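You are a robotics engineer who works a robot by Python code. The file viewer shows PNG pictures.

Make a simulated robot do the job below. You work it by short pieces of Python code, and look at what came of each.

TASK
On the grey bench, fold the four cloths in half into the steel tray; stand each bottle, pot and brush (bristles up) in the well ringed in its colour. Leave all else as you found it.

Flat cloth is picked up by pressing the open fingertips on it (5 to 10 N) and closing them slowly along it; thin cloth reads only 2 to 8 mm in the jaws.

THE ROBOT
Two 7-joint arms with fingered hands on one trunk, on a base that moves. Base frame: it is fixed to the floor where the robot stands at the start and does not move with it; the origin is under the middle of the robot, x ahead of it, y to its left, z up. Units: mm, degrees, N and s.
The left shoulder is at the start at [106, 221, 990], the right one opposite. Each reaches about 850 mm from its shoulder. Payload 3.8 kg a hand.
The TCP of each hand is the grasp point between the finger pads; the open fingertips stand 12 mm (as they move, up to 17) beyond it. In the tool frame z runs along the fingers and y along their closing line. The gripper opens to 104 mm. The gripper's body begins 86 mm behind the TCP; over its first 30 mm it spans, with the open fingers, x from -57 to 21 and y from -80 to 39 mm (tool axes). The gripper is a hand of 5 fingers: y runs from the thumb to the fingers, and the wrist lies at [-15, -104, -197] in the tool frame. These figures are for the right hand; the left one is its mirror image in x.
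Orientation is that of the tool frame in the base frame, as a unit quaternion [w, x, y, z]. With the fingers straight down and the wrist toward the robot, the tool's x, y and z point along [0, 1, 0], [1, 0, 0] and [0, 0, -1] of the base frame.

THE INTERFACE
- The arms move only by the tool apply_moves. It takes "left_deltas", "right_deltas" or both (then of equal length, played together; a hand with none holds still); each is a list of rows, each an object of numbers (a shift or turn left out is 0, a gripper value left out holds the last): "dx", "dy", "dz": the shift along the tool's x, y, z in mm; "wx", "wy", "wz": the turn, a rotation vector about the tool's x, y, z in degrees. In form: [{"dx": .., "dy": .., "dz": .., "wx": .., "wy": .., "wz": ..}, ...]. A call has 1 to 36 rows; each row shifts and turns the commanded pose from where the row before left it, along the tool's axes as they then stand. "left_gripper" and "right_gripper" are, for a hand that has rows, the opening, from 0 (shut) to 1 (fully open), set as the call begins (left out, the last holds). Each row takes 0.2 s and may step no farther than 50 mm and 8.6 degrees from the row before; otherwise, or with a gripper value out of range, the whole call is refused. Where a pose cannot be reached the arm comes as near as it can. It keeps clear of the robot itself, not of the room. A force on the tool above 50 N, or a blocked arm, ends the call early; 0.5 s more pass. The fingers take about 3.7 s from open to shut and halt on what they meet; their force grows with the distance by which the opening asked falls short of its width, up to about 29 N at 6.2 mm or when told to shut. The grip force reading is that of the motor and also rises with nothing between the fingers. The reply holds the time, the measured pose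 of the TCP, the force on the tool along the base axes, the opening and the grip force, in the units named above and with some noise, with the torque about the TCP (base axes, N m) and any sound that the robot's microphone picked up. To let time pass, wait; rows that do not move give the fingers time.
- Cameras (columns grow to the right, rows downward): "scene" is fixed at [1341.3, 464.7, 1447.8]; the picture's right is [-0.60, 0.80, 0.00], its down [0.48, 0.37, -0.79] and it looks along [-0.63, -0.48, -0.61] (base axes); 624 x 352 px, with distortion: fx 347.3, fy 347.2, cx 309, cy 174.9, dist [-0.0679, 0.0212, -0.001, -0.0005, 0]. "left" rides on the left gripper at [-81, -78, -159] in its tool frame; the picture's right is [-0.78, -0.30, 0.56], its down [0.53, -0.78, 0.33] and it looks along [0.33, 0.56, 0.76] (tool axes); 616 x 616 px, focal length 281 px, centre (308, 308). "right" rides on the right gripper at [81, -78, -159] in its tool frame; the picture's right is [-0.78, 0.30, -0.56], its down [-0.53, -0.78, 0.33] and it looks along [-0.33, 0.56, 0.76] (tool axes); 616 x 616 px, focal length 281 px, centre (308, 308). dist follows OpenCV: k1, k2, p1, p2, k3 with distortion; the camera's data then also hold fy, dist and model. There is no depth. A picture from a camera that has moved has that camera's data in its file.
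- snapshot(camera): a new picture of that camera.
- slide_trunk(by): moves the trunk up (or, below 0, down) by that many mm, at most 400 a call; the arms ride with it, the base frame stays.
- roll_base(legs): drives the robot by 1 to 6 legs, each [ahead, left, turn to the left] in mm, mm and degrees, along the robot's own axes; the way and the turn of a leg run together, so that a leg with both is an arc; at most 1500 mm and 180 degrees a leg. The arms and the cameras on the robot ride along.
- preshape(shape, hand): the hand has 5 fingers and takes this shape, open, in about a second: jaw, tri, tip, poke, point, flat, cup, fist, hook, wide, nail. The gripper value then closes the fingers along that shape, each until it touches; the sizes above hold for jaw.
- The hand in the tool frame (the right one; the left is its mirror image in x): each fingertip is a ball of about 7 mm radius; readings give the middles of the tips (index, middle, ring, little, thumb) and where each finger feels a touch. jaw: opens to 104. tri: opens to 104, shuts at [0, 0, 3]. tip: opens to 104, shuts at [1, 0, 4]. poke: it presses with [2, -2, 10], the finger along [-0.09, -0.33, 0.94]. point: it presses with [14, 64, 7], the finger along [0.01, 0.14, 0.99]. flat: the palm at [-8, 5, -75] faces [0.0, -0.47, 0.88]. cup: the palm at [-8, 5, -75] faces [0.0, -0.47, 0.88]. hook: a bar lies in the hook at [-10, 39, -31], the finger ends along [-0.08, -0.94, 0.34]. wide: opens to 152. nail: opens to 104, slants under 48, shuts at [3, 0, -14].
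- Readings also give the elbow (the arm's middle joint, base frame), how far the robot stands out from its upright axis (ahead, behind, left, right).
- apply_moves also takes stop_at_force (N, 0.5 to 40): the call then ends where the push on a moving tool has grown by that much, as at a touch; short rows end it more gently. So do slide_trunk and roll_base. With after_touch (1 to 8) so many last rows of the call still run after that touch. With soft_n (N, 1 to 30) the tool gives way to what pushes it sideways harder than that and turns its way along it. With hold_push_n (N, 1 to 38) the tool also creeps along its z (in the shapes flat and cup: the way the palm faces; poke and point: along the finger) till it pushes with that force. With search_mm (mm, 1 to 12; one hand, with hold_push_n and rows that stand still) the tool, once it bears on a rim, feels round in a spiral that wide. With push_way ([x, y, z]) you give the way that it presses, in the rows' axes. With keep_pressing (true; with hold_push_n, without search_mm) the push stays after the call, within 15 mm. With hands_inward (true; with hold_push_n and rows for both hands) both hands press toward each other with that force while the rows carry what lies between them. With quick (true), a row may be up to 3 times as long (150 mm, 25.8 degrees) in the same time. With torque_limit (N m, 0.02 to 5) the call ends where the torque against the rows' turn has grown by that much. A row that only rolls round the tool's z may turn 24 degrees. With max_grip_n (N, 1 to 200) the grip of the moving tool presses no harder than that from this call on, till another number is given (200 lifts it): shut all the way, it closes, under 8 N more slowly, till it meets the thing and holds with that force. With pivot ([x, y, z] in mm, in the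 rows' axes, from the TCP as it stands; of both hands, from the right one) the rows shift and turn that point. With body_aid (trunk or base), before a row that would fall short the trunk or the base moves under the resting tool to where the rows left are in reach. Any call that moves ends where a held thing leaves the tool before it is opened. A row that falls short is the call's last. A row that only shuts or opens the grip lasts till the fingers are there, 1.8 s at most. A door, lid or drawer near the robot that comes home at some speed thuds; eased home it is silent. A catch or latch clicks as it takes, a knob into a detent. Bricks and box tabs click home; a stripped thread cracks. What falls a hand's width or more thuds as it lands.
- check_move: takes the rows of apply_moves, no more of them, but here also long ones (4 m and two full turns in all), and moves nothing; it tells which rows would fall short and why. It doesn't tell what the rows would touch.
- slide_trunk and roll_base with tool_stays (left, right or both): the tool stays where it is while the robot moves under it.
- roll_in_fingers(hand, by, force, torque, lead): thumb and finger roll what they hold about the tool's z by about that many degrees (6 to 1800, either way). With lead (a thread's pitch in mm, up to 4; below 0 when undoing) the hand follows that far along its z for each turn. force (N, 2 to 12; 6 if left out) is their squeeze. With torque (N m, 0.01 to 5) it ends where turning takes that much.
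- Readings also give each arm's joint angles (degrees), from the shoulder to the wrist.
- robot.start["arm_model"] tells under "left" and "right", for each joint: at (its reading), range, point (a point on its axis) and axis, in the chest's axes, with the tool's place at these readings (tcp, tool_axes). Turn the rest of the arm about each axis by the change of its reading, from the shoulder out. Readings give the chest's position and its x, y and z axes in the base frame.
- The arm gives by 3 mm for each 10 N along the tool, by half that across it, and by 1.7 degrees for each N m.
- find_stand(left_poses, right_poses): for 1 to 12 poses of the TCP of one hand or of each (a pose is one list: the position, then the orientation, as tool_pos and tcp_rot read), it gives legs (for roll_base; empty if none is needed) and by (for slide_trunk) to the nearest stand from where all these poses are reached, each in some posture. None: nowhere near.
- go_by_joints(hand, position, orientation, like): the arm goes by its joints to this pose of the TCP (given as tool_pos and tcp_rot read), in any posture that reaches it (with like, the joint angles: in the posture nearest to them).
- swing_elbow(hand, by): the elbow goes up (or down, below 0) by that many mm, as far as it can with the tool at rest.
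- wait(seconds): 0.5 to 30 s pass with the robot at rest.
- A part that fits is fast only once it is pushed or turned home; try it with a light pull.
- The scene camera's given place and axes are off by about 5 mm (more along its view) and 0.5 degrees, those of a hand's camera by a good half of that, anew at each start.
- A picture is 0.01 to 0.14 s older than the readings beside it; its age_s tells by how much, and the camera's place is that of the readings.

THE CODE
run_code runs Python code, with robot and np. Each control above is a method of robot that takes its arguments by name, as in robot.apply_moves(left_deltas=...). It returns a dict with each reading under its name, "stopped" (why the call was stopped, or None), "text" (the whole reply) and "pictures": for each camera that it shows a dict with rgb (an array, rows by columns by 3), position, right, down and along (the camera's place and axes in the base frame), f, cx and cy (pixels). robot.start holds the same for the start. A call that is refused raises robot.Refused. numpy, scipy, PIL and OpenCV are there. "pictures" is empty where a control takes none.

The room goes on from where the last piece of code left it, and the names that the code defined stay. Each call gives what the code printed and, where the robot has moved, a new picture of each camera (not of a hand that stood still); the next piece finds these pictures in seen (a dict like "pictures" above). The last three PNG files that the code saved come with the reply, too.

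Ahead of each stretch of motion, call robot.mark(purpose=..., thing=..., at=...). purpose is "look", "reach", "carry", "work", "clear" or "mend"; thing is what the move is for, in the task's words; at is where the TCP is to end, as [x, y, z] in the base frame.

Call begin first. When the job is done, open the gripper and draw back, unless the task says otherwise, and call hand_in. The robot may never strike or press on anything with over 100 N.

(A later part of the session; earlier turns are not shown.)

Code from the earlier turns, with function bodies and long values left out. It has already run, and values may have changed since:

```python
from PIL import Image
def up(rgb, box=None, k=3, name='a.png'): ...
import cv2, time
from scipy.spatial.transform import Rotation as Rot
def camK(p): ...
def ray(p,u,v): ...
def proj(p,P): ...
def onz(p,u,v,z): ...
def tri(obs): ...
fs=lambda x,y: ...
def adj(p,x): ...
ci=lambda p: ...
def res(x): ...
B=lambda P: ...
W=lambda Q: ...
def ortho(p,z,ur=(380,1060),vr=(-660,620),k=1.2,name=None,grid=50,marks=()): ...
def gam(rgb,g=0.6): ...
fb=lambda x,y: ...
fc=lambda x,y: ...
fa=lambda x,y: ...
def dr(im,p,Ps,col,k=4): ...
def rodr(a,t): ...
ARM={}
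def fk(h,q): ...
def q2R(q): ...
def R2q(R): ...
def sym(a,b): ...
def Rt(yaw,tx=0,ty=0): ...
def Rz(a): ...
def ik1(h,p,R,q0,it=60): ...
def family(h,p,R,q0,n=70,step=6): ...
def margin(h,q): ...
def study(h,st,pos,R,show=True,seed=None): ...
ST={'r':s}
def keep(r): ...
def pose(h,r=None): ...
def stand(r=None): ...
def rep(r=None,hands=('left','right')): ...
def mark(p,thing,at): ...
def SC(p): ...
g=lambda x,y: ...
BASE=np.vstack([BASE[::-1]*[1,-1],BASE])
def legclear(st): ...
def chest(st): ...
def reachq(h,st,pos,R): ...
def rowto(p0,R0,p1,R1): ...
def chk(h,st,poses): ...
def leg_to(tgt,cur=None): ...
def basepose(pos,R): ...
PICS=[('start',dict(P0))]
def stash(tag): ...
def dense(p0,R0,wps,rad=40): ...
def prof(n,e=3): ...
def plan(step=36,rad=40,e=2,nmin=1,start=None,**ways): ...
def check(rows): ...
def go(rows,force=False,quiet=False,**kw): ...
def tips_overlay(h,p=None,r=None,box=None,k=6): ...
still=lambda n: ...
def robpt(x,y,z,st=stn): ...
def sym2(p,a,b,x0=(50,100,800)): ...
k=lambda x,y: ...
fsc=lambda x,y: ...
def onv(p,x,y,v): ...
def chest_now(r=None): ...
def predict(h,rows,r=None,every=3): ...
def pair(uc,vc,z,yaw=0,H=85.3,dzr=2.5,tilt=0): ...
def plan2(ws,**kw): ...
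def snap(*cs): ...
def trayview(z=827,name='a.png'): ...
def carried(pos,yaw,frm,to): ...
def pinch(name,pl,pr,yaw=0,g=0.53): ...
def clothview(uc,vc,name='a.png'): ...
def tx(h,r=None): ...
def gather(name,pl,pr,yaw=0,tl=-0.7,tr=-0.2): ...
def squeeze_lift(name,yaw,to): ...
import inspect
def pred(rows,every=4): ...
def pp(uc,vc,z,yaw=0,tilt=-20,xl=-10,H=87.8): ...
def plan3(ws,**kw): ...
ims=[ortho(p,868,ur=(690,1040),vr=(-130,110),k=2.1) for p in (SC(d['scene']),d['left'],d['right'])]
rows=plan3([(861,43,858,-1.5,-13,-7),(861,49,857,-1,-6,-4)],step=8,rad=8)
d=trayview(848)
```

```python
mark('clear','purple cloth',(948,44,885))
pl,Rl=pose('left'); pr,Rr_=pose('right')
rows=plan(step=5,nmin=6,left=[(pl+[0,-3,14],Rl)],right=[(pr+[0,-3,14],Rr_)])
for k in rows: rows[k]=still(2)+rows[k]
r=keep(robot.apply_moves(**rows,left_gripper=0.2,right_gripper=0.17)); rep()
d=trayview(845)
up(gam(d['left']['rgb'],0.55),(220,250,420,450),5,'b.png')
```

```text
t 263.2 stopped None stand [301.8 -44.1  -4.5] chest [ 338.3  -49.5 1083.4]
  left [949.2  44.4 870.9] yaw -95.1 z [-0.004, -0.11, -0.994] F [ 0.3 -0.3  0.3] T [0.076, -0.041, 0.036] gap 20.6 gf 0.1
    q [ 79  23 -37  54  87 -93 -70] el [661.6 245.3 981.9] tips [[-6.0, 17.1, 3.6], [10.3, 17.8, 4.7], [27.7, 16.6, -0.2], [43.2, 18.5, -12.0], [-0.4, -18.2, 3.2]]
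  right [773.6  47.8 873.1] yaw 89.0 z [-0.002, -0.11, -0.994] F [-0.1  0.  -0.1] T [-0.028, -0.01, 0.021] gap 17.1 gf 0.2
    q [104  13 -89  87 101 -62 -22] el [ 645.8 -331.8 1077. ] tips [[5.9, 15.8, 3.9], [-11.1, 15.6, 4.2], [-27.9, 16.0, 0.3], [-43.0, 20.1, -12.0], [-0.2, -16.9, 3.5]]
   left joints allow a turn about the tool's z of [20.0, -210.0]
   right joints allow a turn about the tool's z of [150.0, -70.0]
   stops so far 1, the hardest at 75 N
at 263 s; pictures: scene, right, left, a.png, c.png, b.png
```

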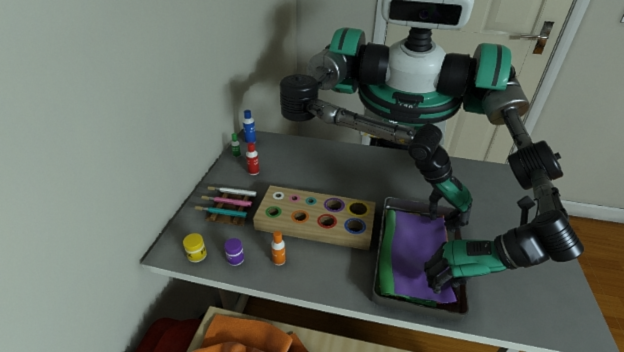

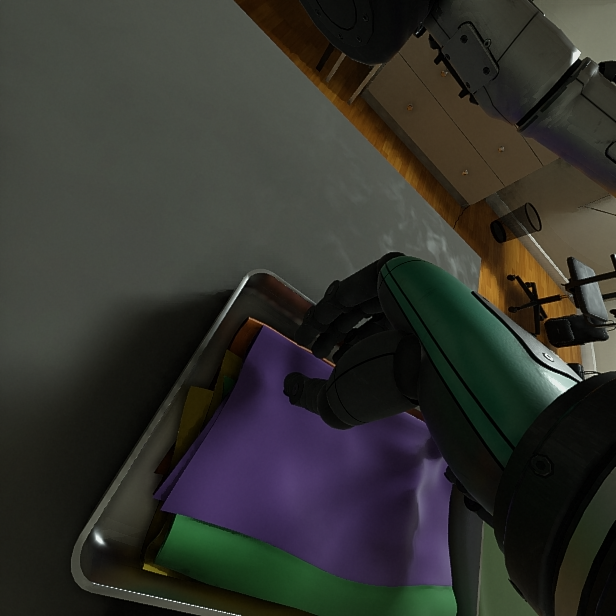

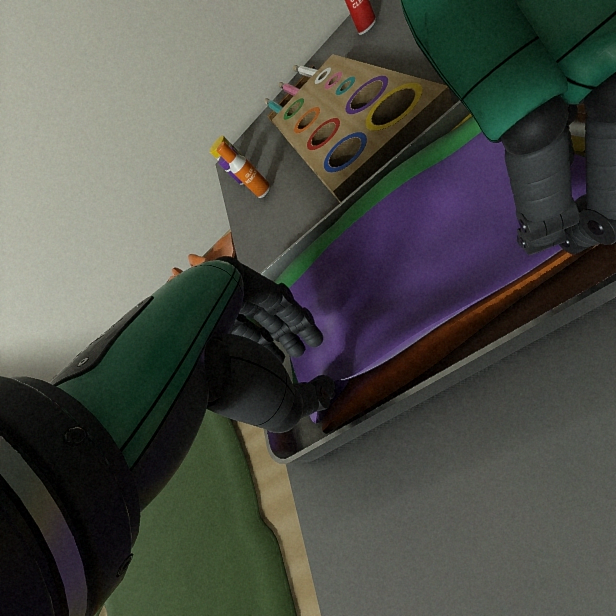

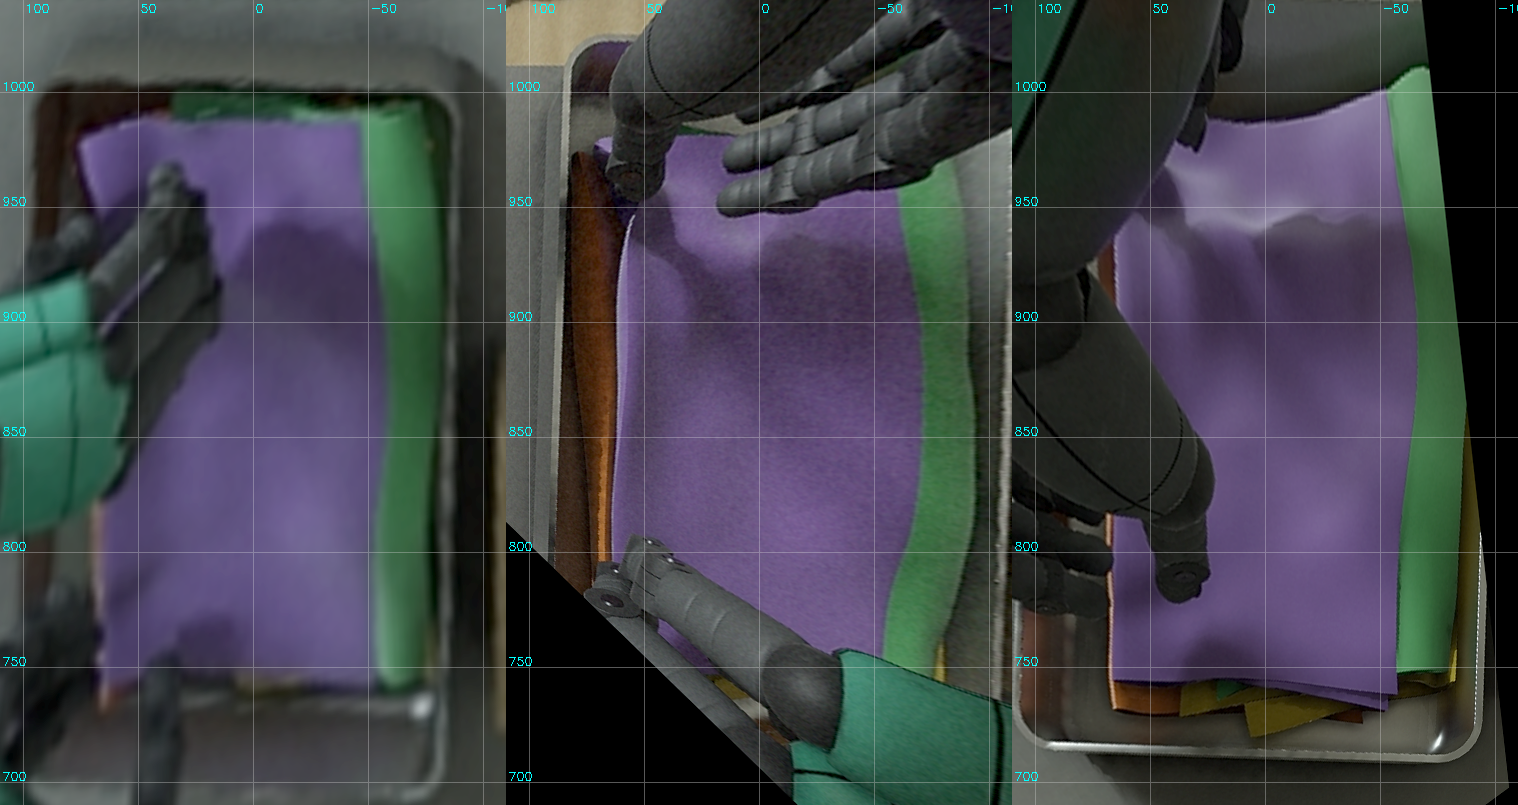

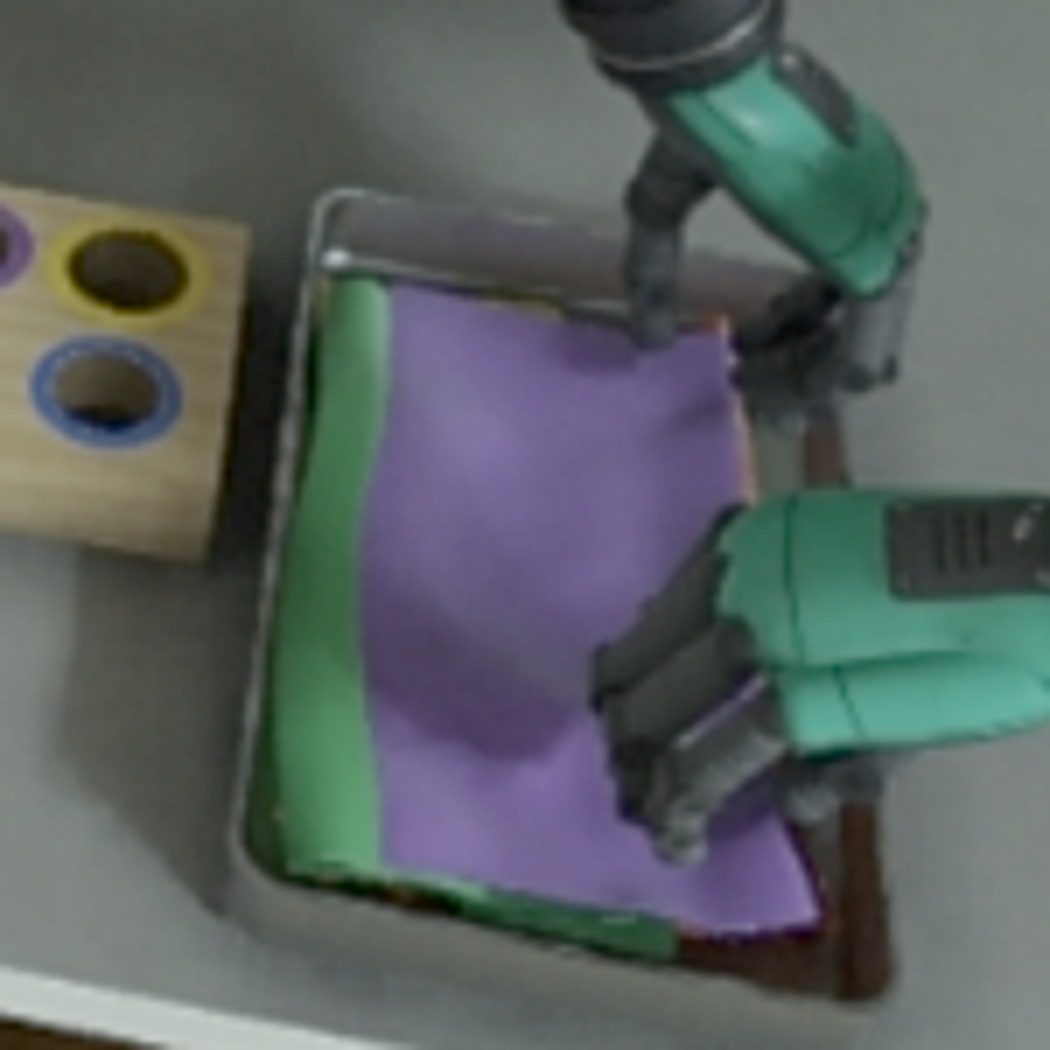

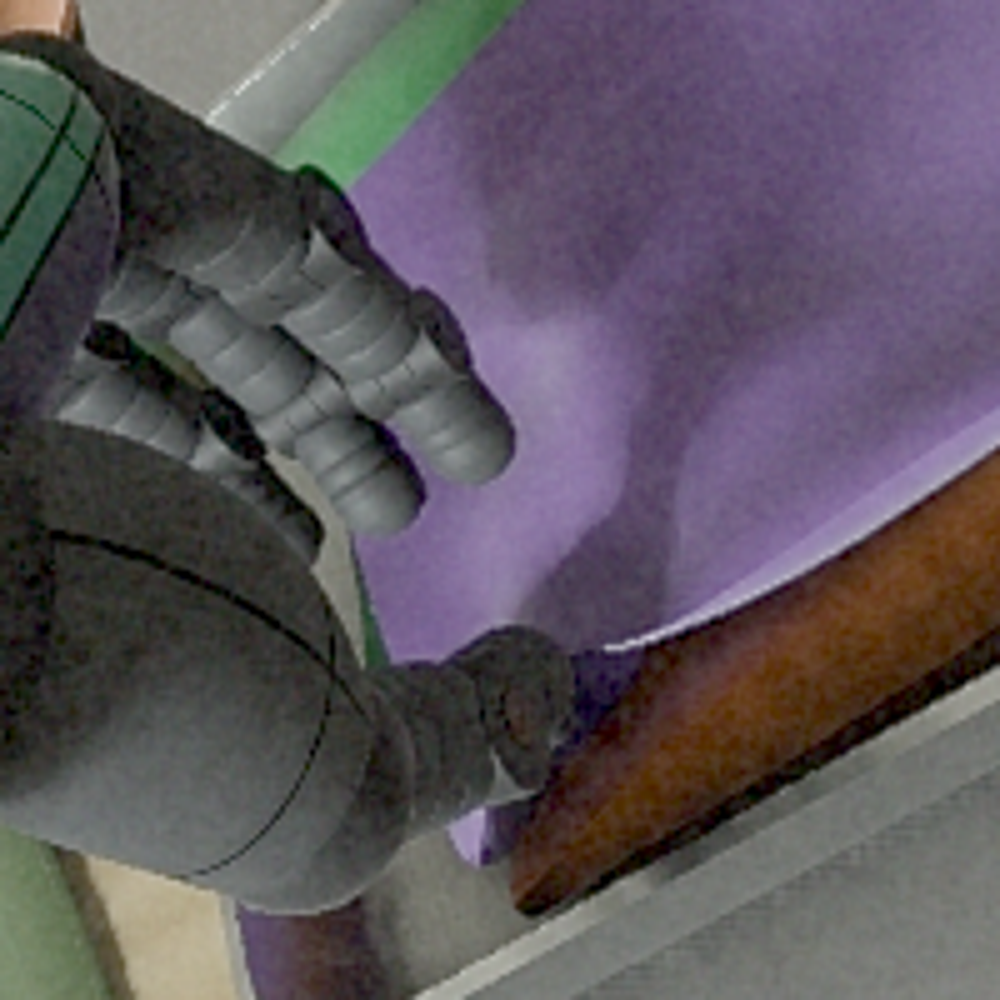

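```python
print(BASE); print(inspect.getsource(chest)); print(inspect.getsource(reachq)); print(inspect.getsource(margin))
S=np.mean([robot.snapshot(camera='scene')['pictures']['scene']['rgb'].astype(float) for _ in range(6)],0).astype(np.uint8)
up(gam(S,0.7),(330,60,490,180),8,'a.png')
up(gam(PICS[0][1]['scene']['rgb'],0.7),(250,0,520,180),5,'b.png')
up(gam(PICS[9][1]['scene']['rgb'],0.7),(330,20,580,200),5,'c.png')
for k in ('left','right'): print(k,ARM[k]['pt'].round(0).tolist())
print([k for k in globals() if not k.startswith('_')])
```

```text
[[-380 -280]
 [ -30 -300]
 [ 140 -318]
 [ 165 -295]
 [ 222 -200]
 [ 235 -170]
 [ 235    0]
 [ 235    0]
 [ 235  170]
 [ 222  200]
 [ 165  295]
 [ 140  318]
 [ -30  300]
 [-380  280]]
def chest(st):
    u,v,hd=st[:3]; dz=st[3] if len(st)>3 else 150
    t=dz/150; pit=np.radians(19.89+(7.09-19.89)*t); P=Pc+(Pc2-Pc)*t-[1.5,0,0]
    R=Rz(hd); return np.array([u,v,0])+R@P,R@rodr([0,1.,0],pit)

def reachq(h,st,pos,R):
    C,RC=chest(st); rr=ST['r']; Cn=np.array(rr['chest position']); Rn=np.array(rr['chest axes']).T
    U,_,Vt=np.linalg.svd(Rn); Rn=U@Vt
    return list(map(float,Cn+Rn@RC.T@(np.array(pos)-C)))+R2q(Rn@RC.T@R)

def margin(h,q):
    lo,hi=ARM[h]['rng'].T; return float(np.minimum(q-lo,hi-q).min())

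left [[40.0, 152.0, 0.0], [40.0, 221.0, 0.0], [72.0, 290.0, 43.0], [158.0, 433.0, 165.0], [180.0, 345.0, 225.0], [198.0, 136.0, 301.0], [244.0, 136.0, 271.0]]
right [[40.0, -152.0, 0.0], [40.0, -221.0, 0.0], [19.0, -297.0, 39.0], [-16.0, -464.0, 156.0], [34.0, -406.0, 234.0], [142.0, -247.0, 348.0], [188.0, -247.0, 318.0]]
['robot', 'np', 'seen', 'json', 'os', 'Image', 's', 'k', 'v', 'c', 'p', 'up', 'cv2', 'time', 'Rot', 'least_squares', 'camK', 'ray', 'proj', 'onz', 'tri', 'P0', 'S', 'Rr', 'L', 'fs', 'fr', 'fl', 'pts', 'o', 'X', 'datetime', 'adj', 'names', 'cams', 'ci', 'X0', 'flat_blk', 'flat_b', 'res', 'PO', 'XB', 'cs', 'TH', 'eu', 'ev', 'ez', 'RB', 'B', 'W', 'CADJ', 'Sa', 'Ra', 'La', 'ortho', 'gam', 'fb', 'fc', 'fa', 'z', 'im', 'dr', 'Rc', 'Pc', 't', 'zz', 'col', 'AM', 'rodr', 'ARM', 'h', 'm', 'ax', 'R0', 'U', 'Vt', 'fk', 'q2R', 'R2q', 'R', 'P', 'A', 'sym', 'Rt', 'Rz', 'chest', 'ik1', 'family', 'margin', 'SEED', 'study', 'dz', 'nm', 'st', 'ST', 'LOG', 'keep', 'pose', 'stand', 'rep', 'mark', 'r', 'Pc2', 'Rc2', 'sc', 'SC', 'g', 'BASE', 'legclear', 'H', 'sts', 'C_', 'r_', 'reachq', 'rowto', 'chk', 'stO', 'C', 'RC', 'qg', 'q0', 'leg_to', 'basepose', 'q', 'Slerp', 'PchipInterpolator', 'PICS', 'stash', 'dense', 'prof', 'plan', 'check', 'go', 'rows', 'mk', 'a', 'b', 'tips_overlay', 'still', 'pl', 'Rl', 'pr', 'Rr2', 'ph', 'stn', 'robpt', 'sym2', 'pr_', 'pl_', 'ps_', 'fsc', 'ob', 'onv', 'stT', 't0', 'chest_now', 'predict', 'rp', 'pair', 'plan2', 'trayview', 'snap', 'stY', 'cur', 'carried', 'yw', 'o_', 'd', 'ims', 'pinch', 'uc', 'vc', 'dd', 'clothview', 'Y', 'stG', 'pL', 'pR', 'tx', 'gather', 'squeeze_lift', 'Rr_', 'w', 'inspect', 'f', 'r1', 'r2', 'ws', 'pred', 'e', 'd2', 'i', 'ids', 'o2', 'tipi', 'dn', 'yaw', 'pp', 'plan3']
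at 263 s; pictures: a.png, b.png, c.png
```

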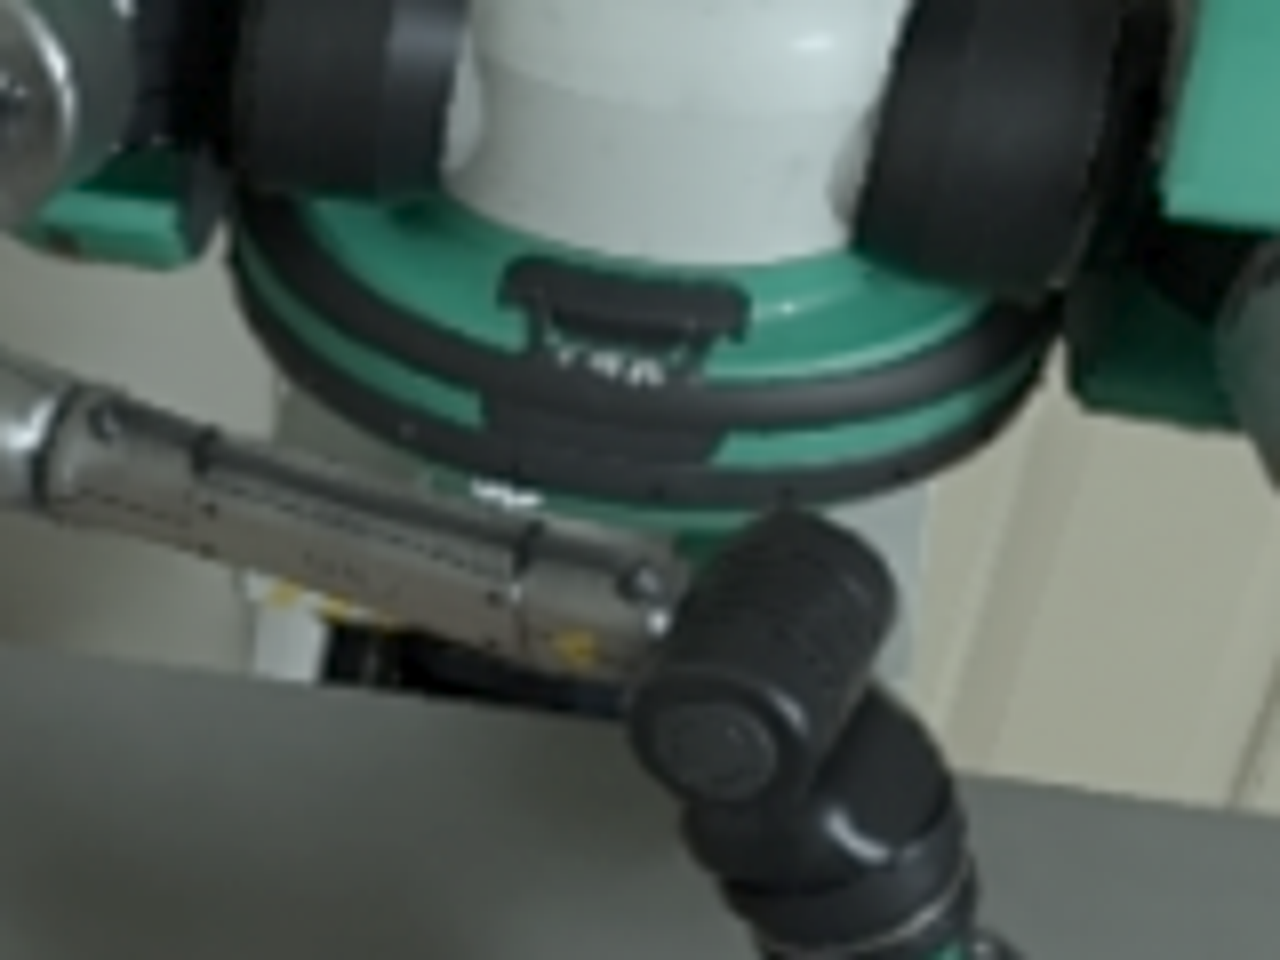

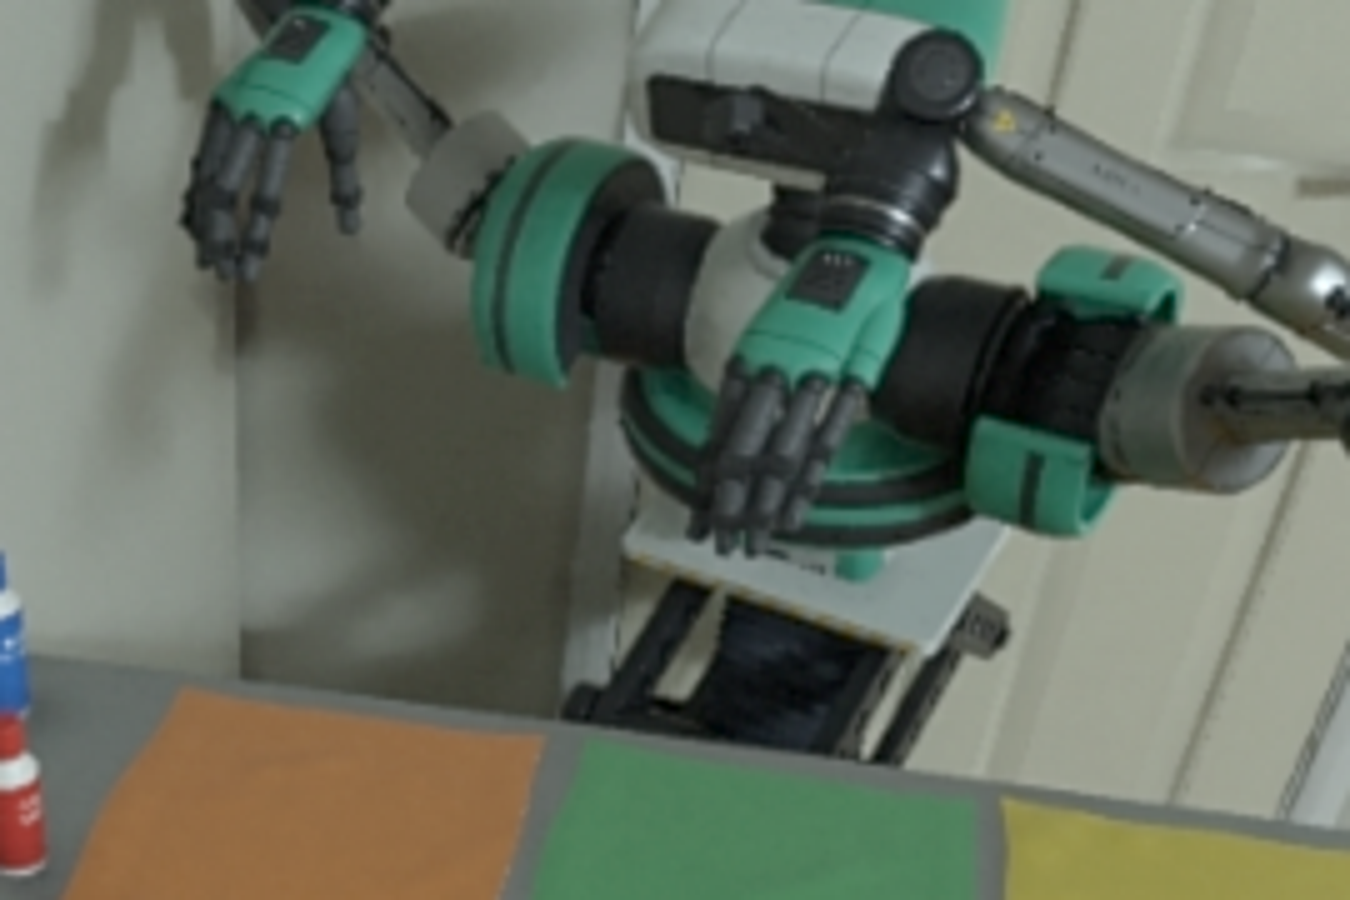

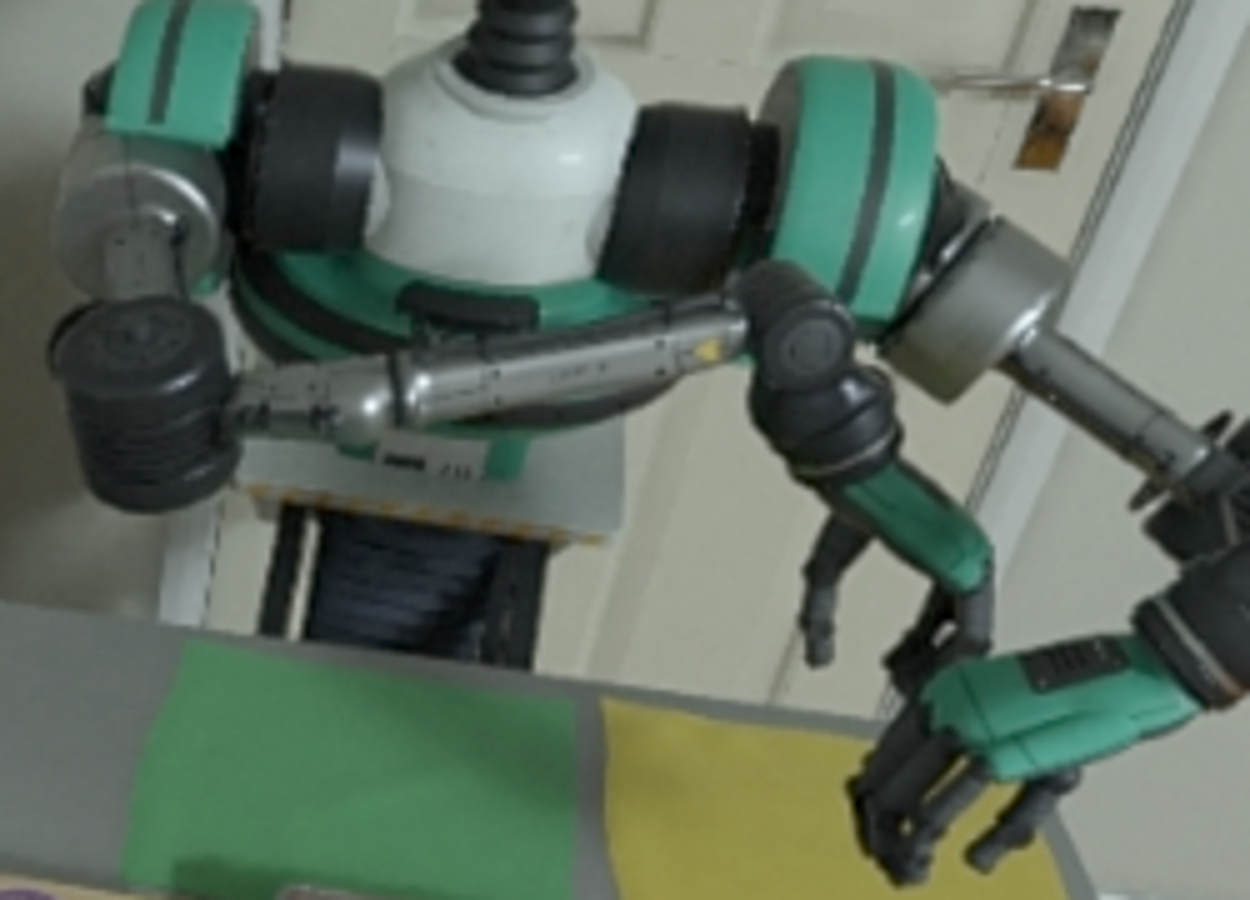

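```python
OBJ={'red':(647.8,-468.5,921),'blue':(493.5,-538.5,936),'green':(579.7,-550.4,902),'orange':(944.3,-300.4,911),'purple':(962.5,-395.6,874),'yellow':(974.3,-486.4,874)}
def rect(p,ctr,half=(45,75),k=4,up_=np.array([0,0,1.])):
    """re-project picture on a vertical plane through ctr that faces the camera"""
    C=B(p['position']); ctr=np.array(ctr,float); n=ctr-C; n[2]=0; n/=np.linalg.norm(n); ex=np.cross(n,[0,0,1.])
    xs=np.arange(-half[0],half[0],1/k); zs=np.arange(half[1],-half[1],-1/k); Xx,Zz=np.meshgrid(xs,zs)
    Pp=ctr+Xx.ravel()[:,None]*ex+Zz.ravel()[:,None]*up_
    uv=proj(p,W(Pp)).reshape(Xx.shape+(2,)).astype(np.float32)
    im=np.ascontiguousarray(cv2.remap(gam(p['rgb'],0.7),uv[...,0],uv[...,1],cv2.INTER_CUBIC))
    for x in range(-half[0]//10*10,half[0]+1,10): cv2.line(im,(int((x+half[0])*k),0),(int((x+half[0])*k),8 if x else 20),(255,0,0),1); cv2.line(im,(int((x+half[0])*k),im.shape[0]),(int((x+half[0])*k),im.shape[0]-(8 if x else 20)),(255,0,0),1)
    for z in range(int(ctr[2]-half[1])//10*10,int(ctr[2]+half[1])+1,10):
        y=int((ctr[2]+half[1]-z)*k); cv2.line(im,(0,y),(8,y),(255,0,0),1)
        if z%20==0: cv2.putText(im,str(z),(10,y+4),0,0.4,(255,0,0),1)
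    return im
print([(i,c) for i,(c,_) in enumerate(PICS)][42:])
def vis(p,X):
    uv=proj(p,W(np.array(X,float)))[0]; dep=(W(np.array(X,float))-p['position'])@p['along']; return dep>0 and 10<uv[0]<606 and 10<uv[1]<606,dep
for nm,o_ in OBJ.items():
    L_=[(round(vis(dd[h],o_)[1]),i,h) for i,(c,dd) in enumerate(PICS) for h in('left','right') if h in dd and vis(dd[h],o_)[0]]
    print(nm,sorted(L_)[:10])
```

```text
[(42, 189.2), (43, 192.4), (44, 195.0), (45, 198.5), (46, 201.6), (47, 205.1), (48, 205.1), (49, 208.1), (50, 212.4), (51, 214.1), (52, 218.1), (53, 221.2), (54, 224.3), (55, 227.1), (56, 231.1), (57, 234.9), (58, 237.6), (59, 243.0), (60, 245.6), (61, 247.5), (62, 251.7), (63, 254.5), (64, 257.5), (65, 260.6), (66, 263.2)]
red [(210, 3, 'left'), (211, 4, 'left'), (237, 5, 'left'), (246, 6, 'left'), (246, 7, 'left'), (270, 2, 'left'), (339, 46, 'left'), (352, 0, 'left'), (373, 31, 'left'), (391, 44, 'left')]
blue [(247, 2, 'left'), (435, 42, 'left'), (462, 0, 'right'), (519, 63, 'left'), (651, 25, 'left')]
green [(248, 3, 'left'), (249, 4, 'left'), (274, 5, 'left'), (308, 2, 'left'), (415, 31, 'left'), (440, 32, 'left'), (440, 33, 'left'), (440, 34, 'left'), (440, 35, 'left'), (440, 36, 'left')]
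orange [(249, 5, 'left'), (282, 6, 'right'), (282, 7, 'right'), (283, 2, 'left'), (296, 53, 'left'), (298, 28, 'left'), (299, 27, 'left'), (307, 51, 'left'), (314, 56, 'left'), (318, 6, 'left')]
purple [(310, 3, 'left'), (310, 4, 'left'), (336, 5, 'left'), (370, 2, 'left'), (383, 53, 'left'), (385, 28, 'left'), (386, 27, 'left'), (395, 51, 'left'), (397, 6, 'left'), (398, 7, 'left')]
yellow [(365, 3, 'left'), (366, 4, 'left'), (390, 5, 'left'), (425, 2, 'left'), (437, 53, 'left'), (439, 28, 'left'), (441, 27, 'left'), (444, 6, 'left'), (444, 7, 'left'), (450, 51, 'left')]
at 263 s; pictures: none, as the robot has not moved
```

```python
Image.fromarray(np.vstack([np.hstack([gam(PICS[i][1]['left']['rgb'],0.7) for i in (2,3,5)]),np.hstack([gam(PICS[6][1]['left']['rgb'],0.7),gam(PICS[6][1]['right']['rgb'],0.7),gam(PICS[0][1]['left']['rgb'],0.7)])])).save('a.png')
V={'red':[(2,'left'),(42,'left'),(63,'left')],'blue':[(2,'left'),(42,'left')],'green':[(2,'left'),(42,'left')]}
ims=[rect(PICS[i][1][h],(*OBJ[n][:2],880),half=(32,72),k=4) for n in V for i,h in V[n]]
Image.fromarray(np.hstack(ims)).save('b.png')
V={'orange':[(53,'left'),(46,'left'),(5,'left')],'purple':[(46,'left'),(3,'left')],'yellow':[(46,'left'),(3,'left')]}
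ims=[rect(PICS[i][1][h],(*OBJ[n][:2],870),half=(32,72),k=4) for n in V for i,h in V[n]]
Image.fromarray(np.hstack(ims)).save('c.png')
```

```text
at 263 s; pictures: a.png, b.png, c.png
```

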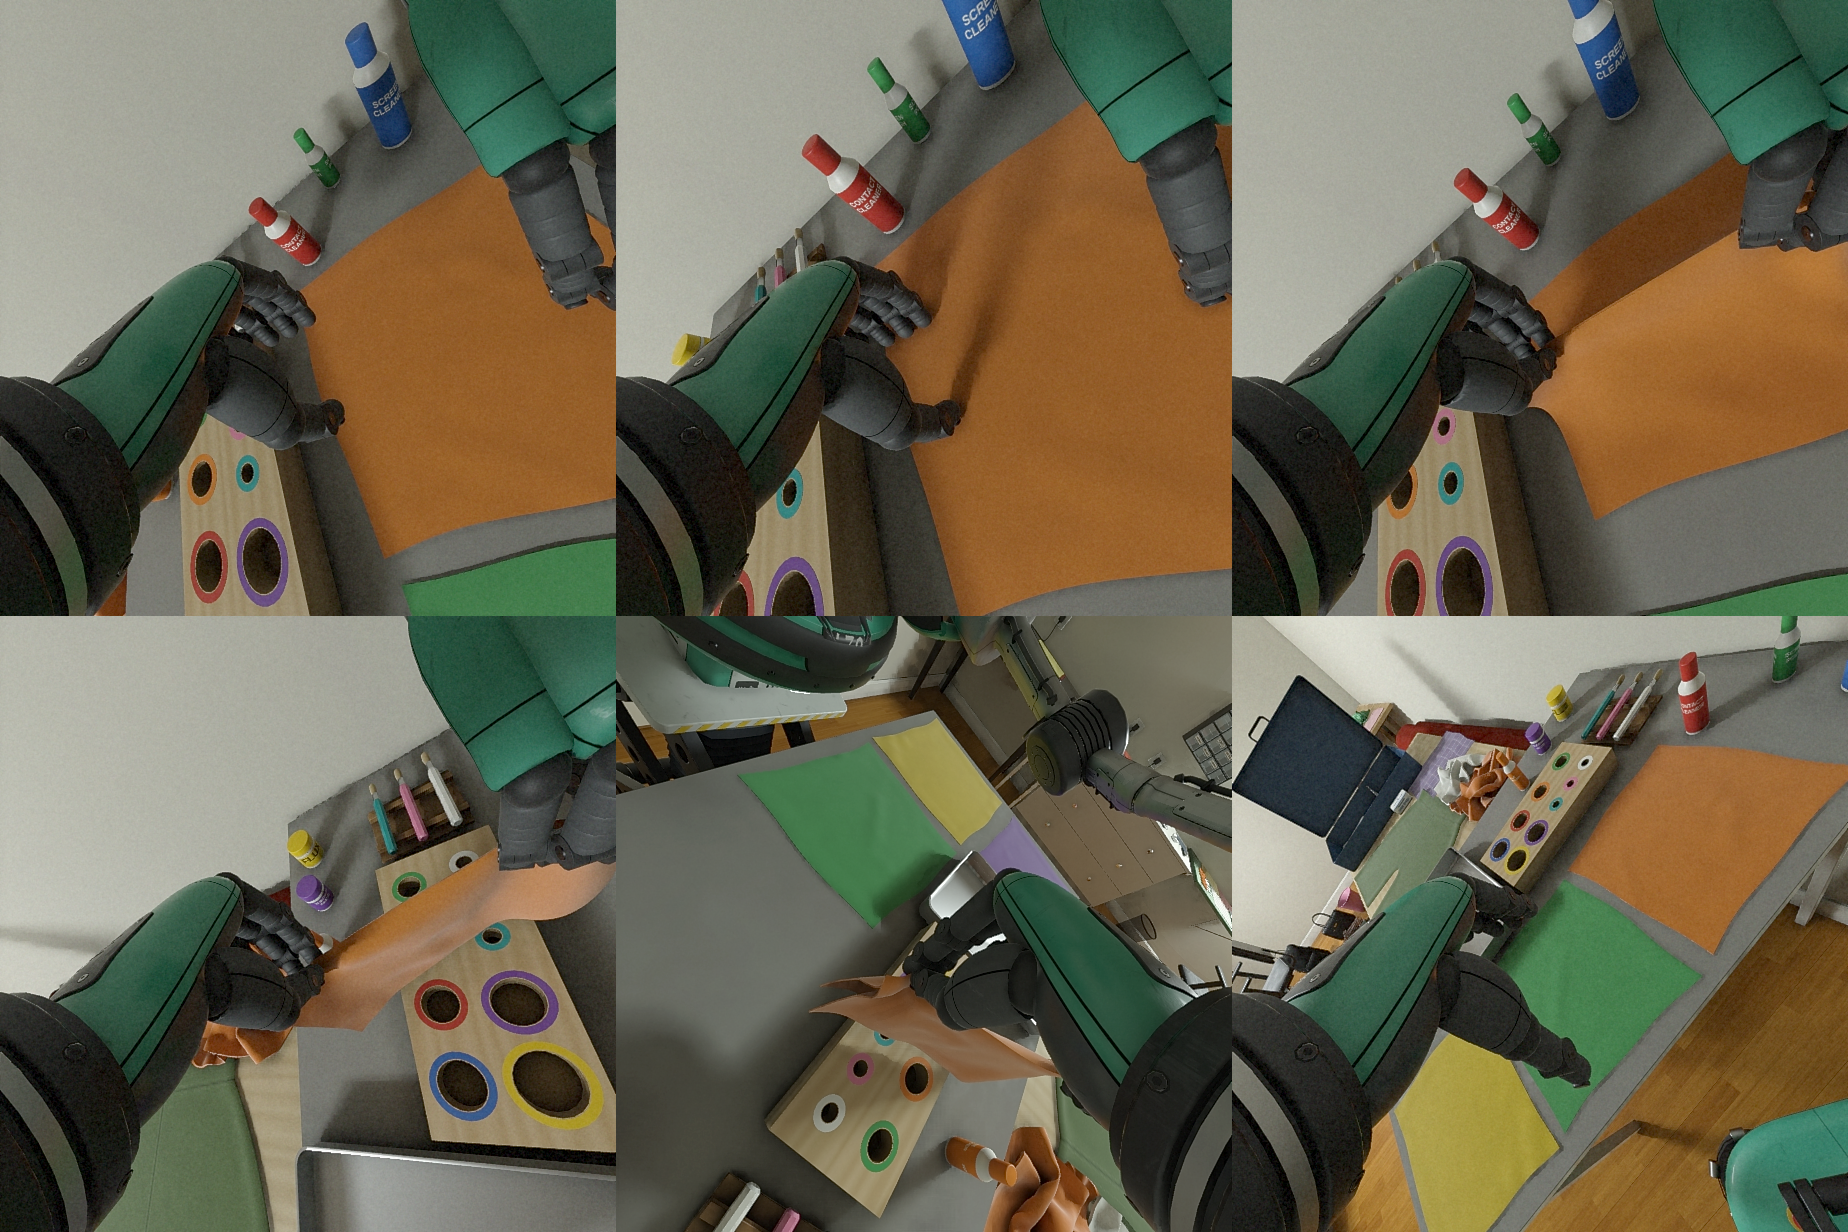

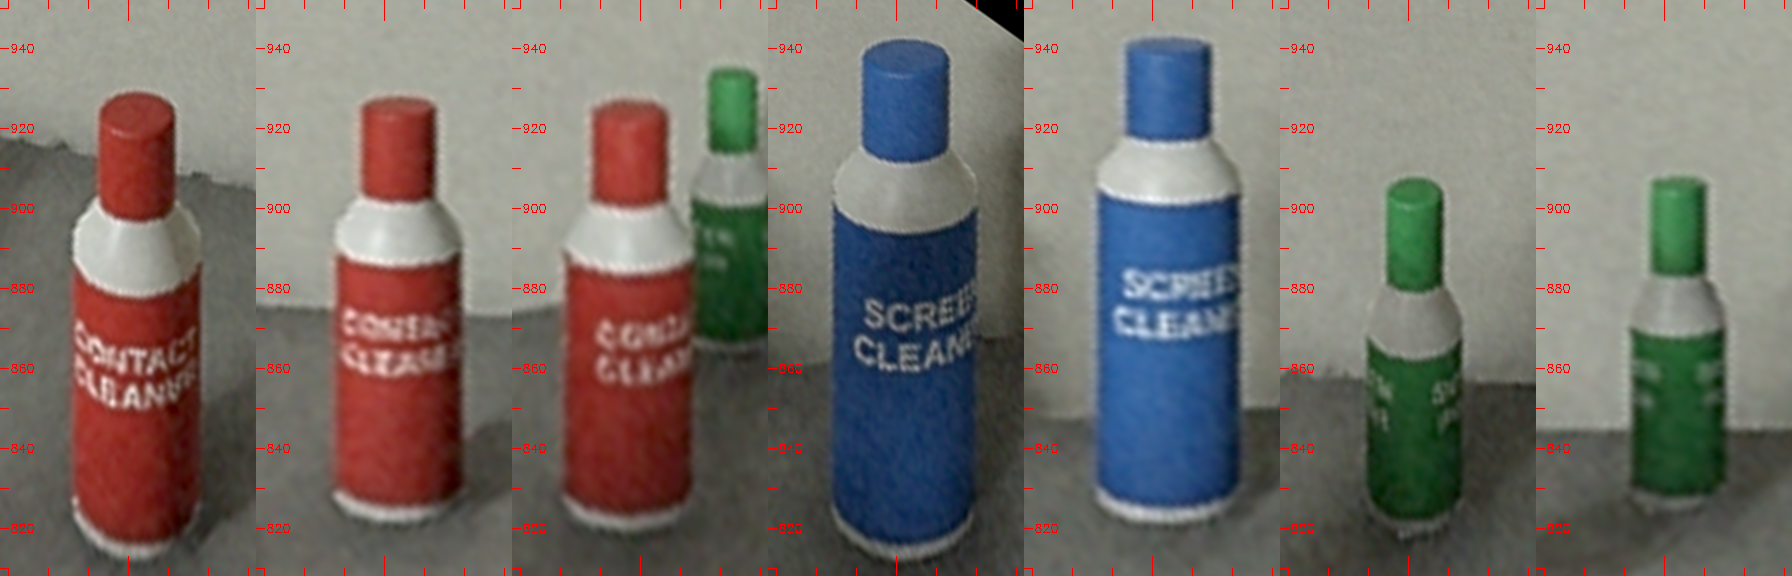

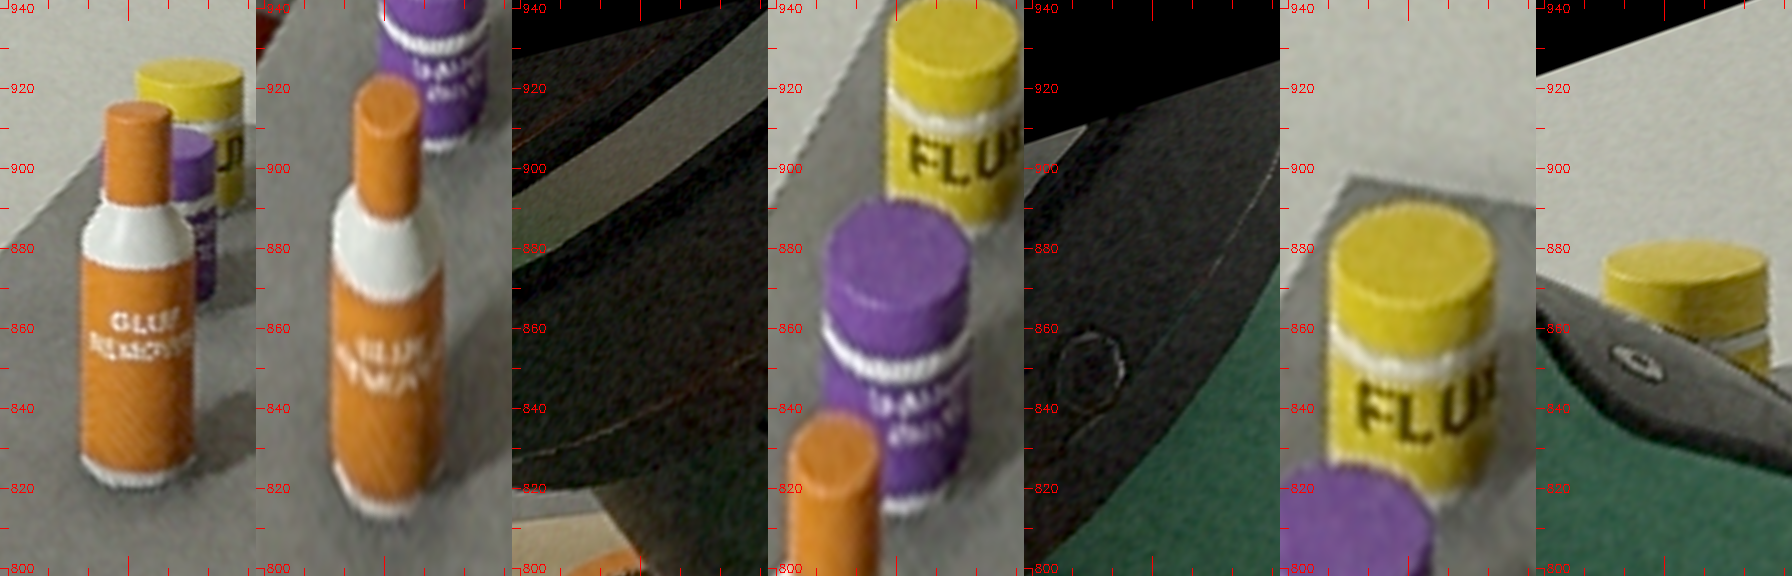

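```python
def Rc(psi,lean=0):
    a=np.radians(psi); z=np.array([np.cos(a),np.sin(a),0]); x=np.array([0,0,-1.]); y=np.cross(z,x)
    return np.array([x,y,z]).T@Rot.from_rotvec([0,np.radians(lean),0]).as_matrix()
WELL={'white':(773,-356),'pink':(773,-313),'teal':(773,-270),'purple':(773,-210),'yellow':(773,-150),'green':(833,-350),'orange':(833,-283),'red':(833,-217),'blue':(833,-150)}
POS=[('p pick',(962,-399,866),Rt(-45)),('p well',(773,-210,871),Rt(-60)),('y pick',(974,-489,866),Rt(-45)),('y well',(773,-150,871),Rt(-70)),
('o pick',(944,-303,902),Rt(-45)),('o well',(833,-283,907),Rt(-45)),('r pick',(648,-471,912),Rt(-60)),('r well',(833,-217,917),Rt(-55)),
('g pick',(580,-553,893),Rt(-50)),('g well',(833,-350,898),Rt(-50)),('b pick',(493,-541,927),Rt(-65)),('b well',(833,-150,932),Rt(-55)),('b high',(833,-150,975),Rt(-55)),
('w pick',(767,-495,848),Rt(3)),('t pick',(846,-492,848),Rt(3)),('w well',(773,-356,917),Rc(-12)),('t well',(773,-270,917),Rc(-12))]
qL=np.array(ST['r']['left_joint angles'],float)
for st in [(255,-170,-40,70),(270,-200,-30,70)]:
    print(st,legclear(np.array(st[:3],float)),chest(st)[0])
    for nm,p_,R_ in POS:
        print(nm,end=' '); study('left',st,np.array(p_,float),R_,seed=qL)
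```

```text
(255, -170, -40, 70) [196. 150.  91.] [ 284.1 -194.5 1080.1]
p pick left [ 962. -399.  866.] m58 [101  51 -87  79  72 -57  28] el [ 748.  -22. 1062.] range [ 727.  -61. 1183.] [ 590. -284.  955.]
p well left [ 773. -210.  871.] m7 [  1  53  26 137  65 -85   7] el [603. 142. 905.] range [567. -13. 802.] [ 616.  195. 1057.]
y pick left [ 974. -489.  866.] m53 [105  31 -94  55  79 -53  24] el [ 740. -123. 1074.] range [ 715. -157. 1157.] [ 607. -292. 1003.]
y well left [ 773. -150.  871.] m9 [ -3  42  40 135  73 -95 -16] el [562. 134. 868.] range [563.  35. 811.] [ 563.  222. 1046.]
o pick left [ 944. -303.  902.] m48 [ 83  67 -59  96  70 -67  23] el [ 724.   64. 1036.] range [ 712.   56. 1167.] [ 593. -280.  952.]
o well left [ 833. -283.  907.] m21 [ 64  77 -41 123  66 -73  38] el [ 696.  115. 1034.] range [ 688.  119. 1132.] [ 543. -246.  870.]
r pick left [ 648. -471.  912.] m23 [ 82  35 -61 121  51 -91  53] el [734. -93. 989.] range [ 596. -120. 1319.] [ 491. -227.  839.]
r well left [ 833. -217.  917.] m19 [ 12  70  19 125  73 -79  13] el [653. 146. 978.] range [635. -19. 840.] [ 647.  173. 1070.]
g pick left [ 580. -553.  893.] m38 [117  16 -99 106  64 -76  86] el [ 705. -191. 1133.] range [ 488. -219. 1308.] [ 483. -242.  850.]
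g well left [ 833. -350.  898.] m29 [ 67  61 -43 115  59 -78  34] el [721.  47. 992.] range [ 706.   47. 1189.] [ 542. -241.  866.]
b pick left [ 493. -541.  927.] m31 [113  12 -88 113  64 -82  78] el [ 697. -209. 1118.] range [ 518. -184. 1324.] [ 576. -243.  886.]
b well left [ 833. -150.  932.] m18 [ 10  54  36 126  71 -96   0] el [624. 130. 910.] range [632.  40. 854.] [ 599.  206. 1057.]
b high left [ 833. -150.  975.] m20 [  8  65  40 124  81 -94   5] el [640. 151. 962.] range [659.  64. 893.] [ 609.  200. 1064.]
w pick left [ 767. -495.  848.] m30 [ 121   19 -115   90   72  -85  115] el [ 712. -174. 1141.] range [ 627. -220. 1237.] [ 511. -253.  867.]
t pick left [ 846. -492.  848.] m34 [ 116   22 -113   78   68  -81  103] el [ 722. -162. 1121.] range [ 668. -203. 1203.] [ 544. -266.  893.]
w well left [ 773. -356.  917.] none
t well left [ 773. -270.  917.] none
(270, -200, -30, 70) [233.  98.  50.] [ 302.9 -219.1 1080.1]
p pick left [ 962. -399.  866.] m58 [101  40 -87  76  72 -57  26] el [ 739.  -27. 1060.] range [ 713.  -75. 1192.] [ 603. -253.  932.]
p well left [ 773. -210.  871.] m9 [ 17 101  -7 135  84 -44  19] el [ 613.  189. 1124.] range [ 614.  194. 1062.] [ 586.   64. 1304.]
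y pick left [ 974. -489.  866.] m42 [104  19 -92  51  79 -53  21] el [ 728. -131. 1070.] range [ 702. -166. 1153.] [ 624. -264.  983.]
y well left [ 773. -150.  871.] m11 [  3  53  27 133  78 -86 -14] el [561. 165. 903.] range [560.  40. 815.] [ 562.  223. 1055.]
o pick left [ 944. -303.  902.] m50 [ 95  58 -74  94  72 -64  22] el [ 718.   64. 1051.] range [ 696.   33. 1203.] [ 603. -249.  926.]
o well left [ 833. -283.  907.] m23 [ 66  62 -42 121  62 -79  33] el [689. 101. 994.] range [ 668.  101. 1196.] [ 601. -120.  832.]
r pick left [ 648. -471.  912.] m25 [ 88  27 -68 119  53 -88  54] el [ 730.  -85. 1005.] range [ 565. -130. 1327.] [ 508. -215.  838.]
r well left [ 833. -217.  917.] m21 [ 61  80 -36 123  81 -67  15] el [ 646.  166. 1041.] range [ 638.  171. 1117.] [628. -28. 841.]
g pick left [ 580. -553.  893.] m30 [108   7 -90 105  58 -82  81] el [ 704. -187. 1093.] range [ 506. -214. 1305.] [ 519. -233.  855.]
g well left [ 833. -350.  898.] m31 [ 70  48 -46 113  56 -82  30] el [710.  36. 970.] range [ 681.   23. 1233.] [ 546. -229.  863.]
b pick left [ 493. -541.  927.] m26 [118   3 -90 112  67 -76  79] el [ 687. -200. 1144.] range [ 527. -182. 1318.] [ 556. -241.  880.]
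b well left [ 833. -150.  932.] m20 [ 15  69  19 124  80 -82   3] el [611. 176. 974.] range [628.  40. 856.] [ 595.  206. 1071.]
b high left [ 833. -150.  975.] m22 [ 25  74  15 122  86 -84   5] el [ 624.  177. 1004.] range [654.  62. 894.] [ 603.  201. 1077.]
w pick left [ 767. -495.  848.] m31 [ 122    8 -115   88   74  -83  114] el [ 699. -175. 1149.] range [ 596. -231. 1244.] [ 537. -238.  867.]
t pick left [ 846. -492.  848.] m34 [ 115   12 -110   76   68  -81  101] el [ 713. -162. 1116.] range [ 642. -215. 1211.] [ 565. -249.  894.]
w well left [ 773. -356.  917.] m2 [ 134  -18 -145  106   82 -111 -107] el [ 609. -261. 1188.] range [ 595. -269. 1194.] [ 623. -254. 1181.]
t well left [ 773. -270.  917.] none
at 263 s; pictures: none, as the robot has not moved
```

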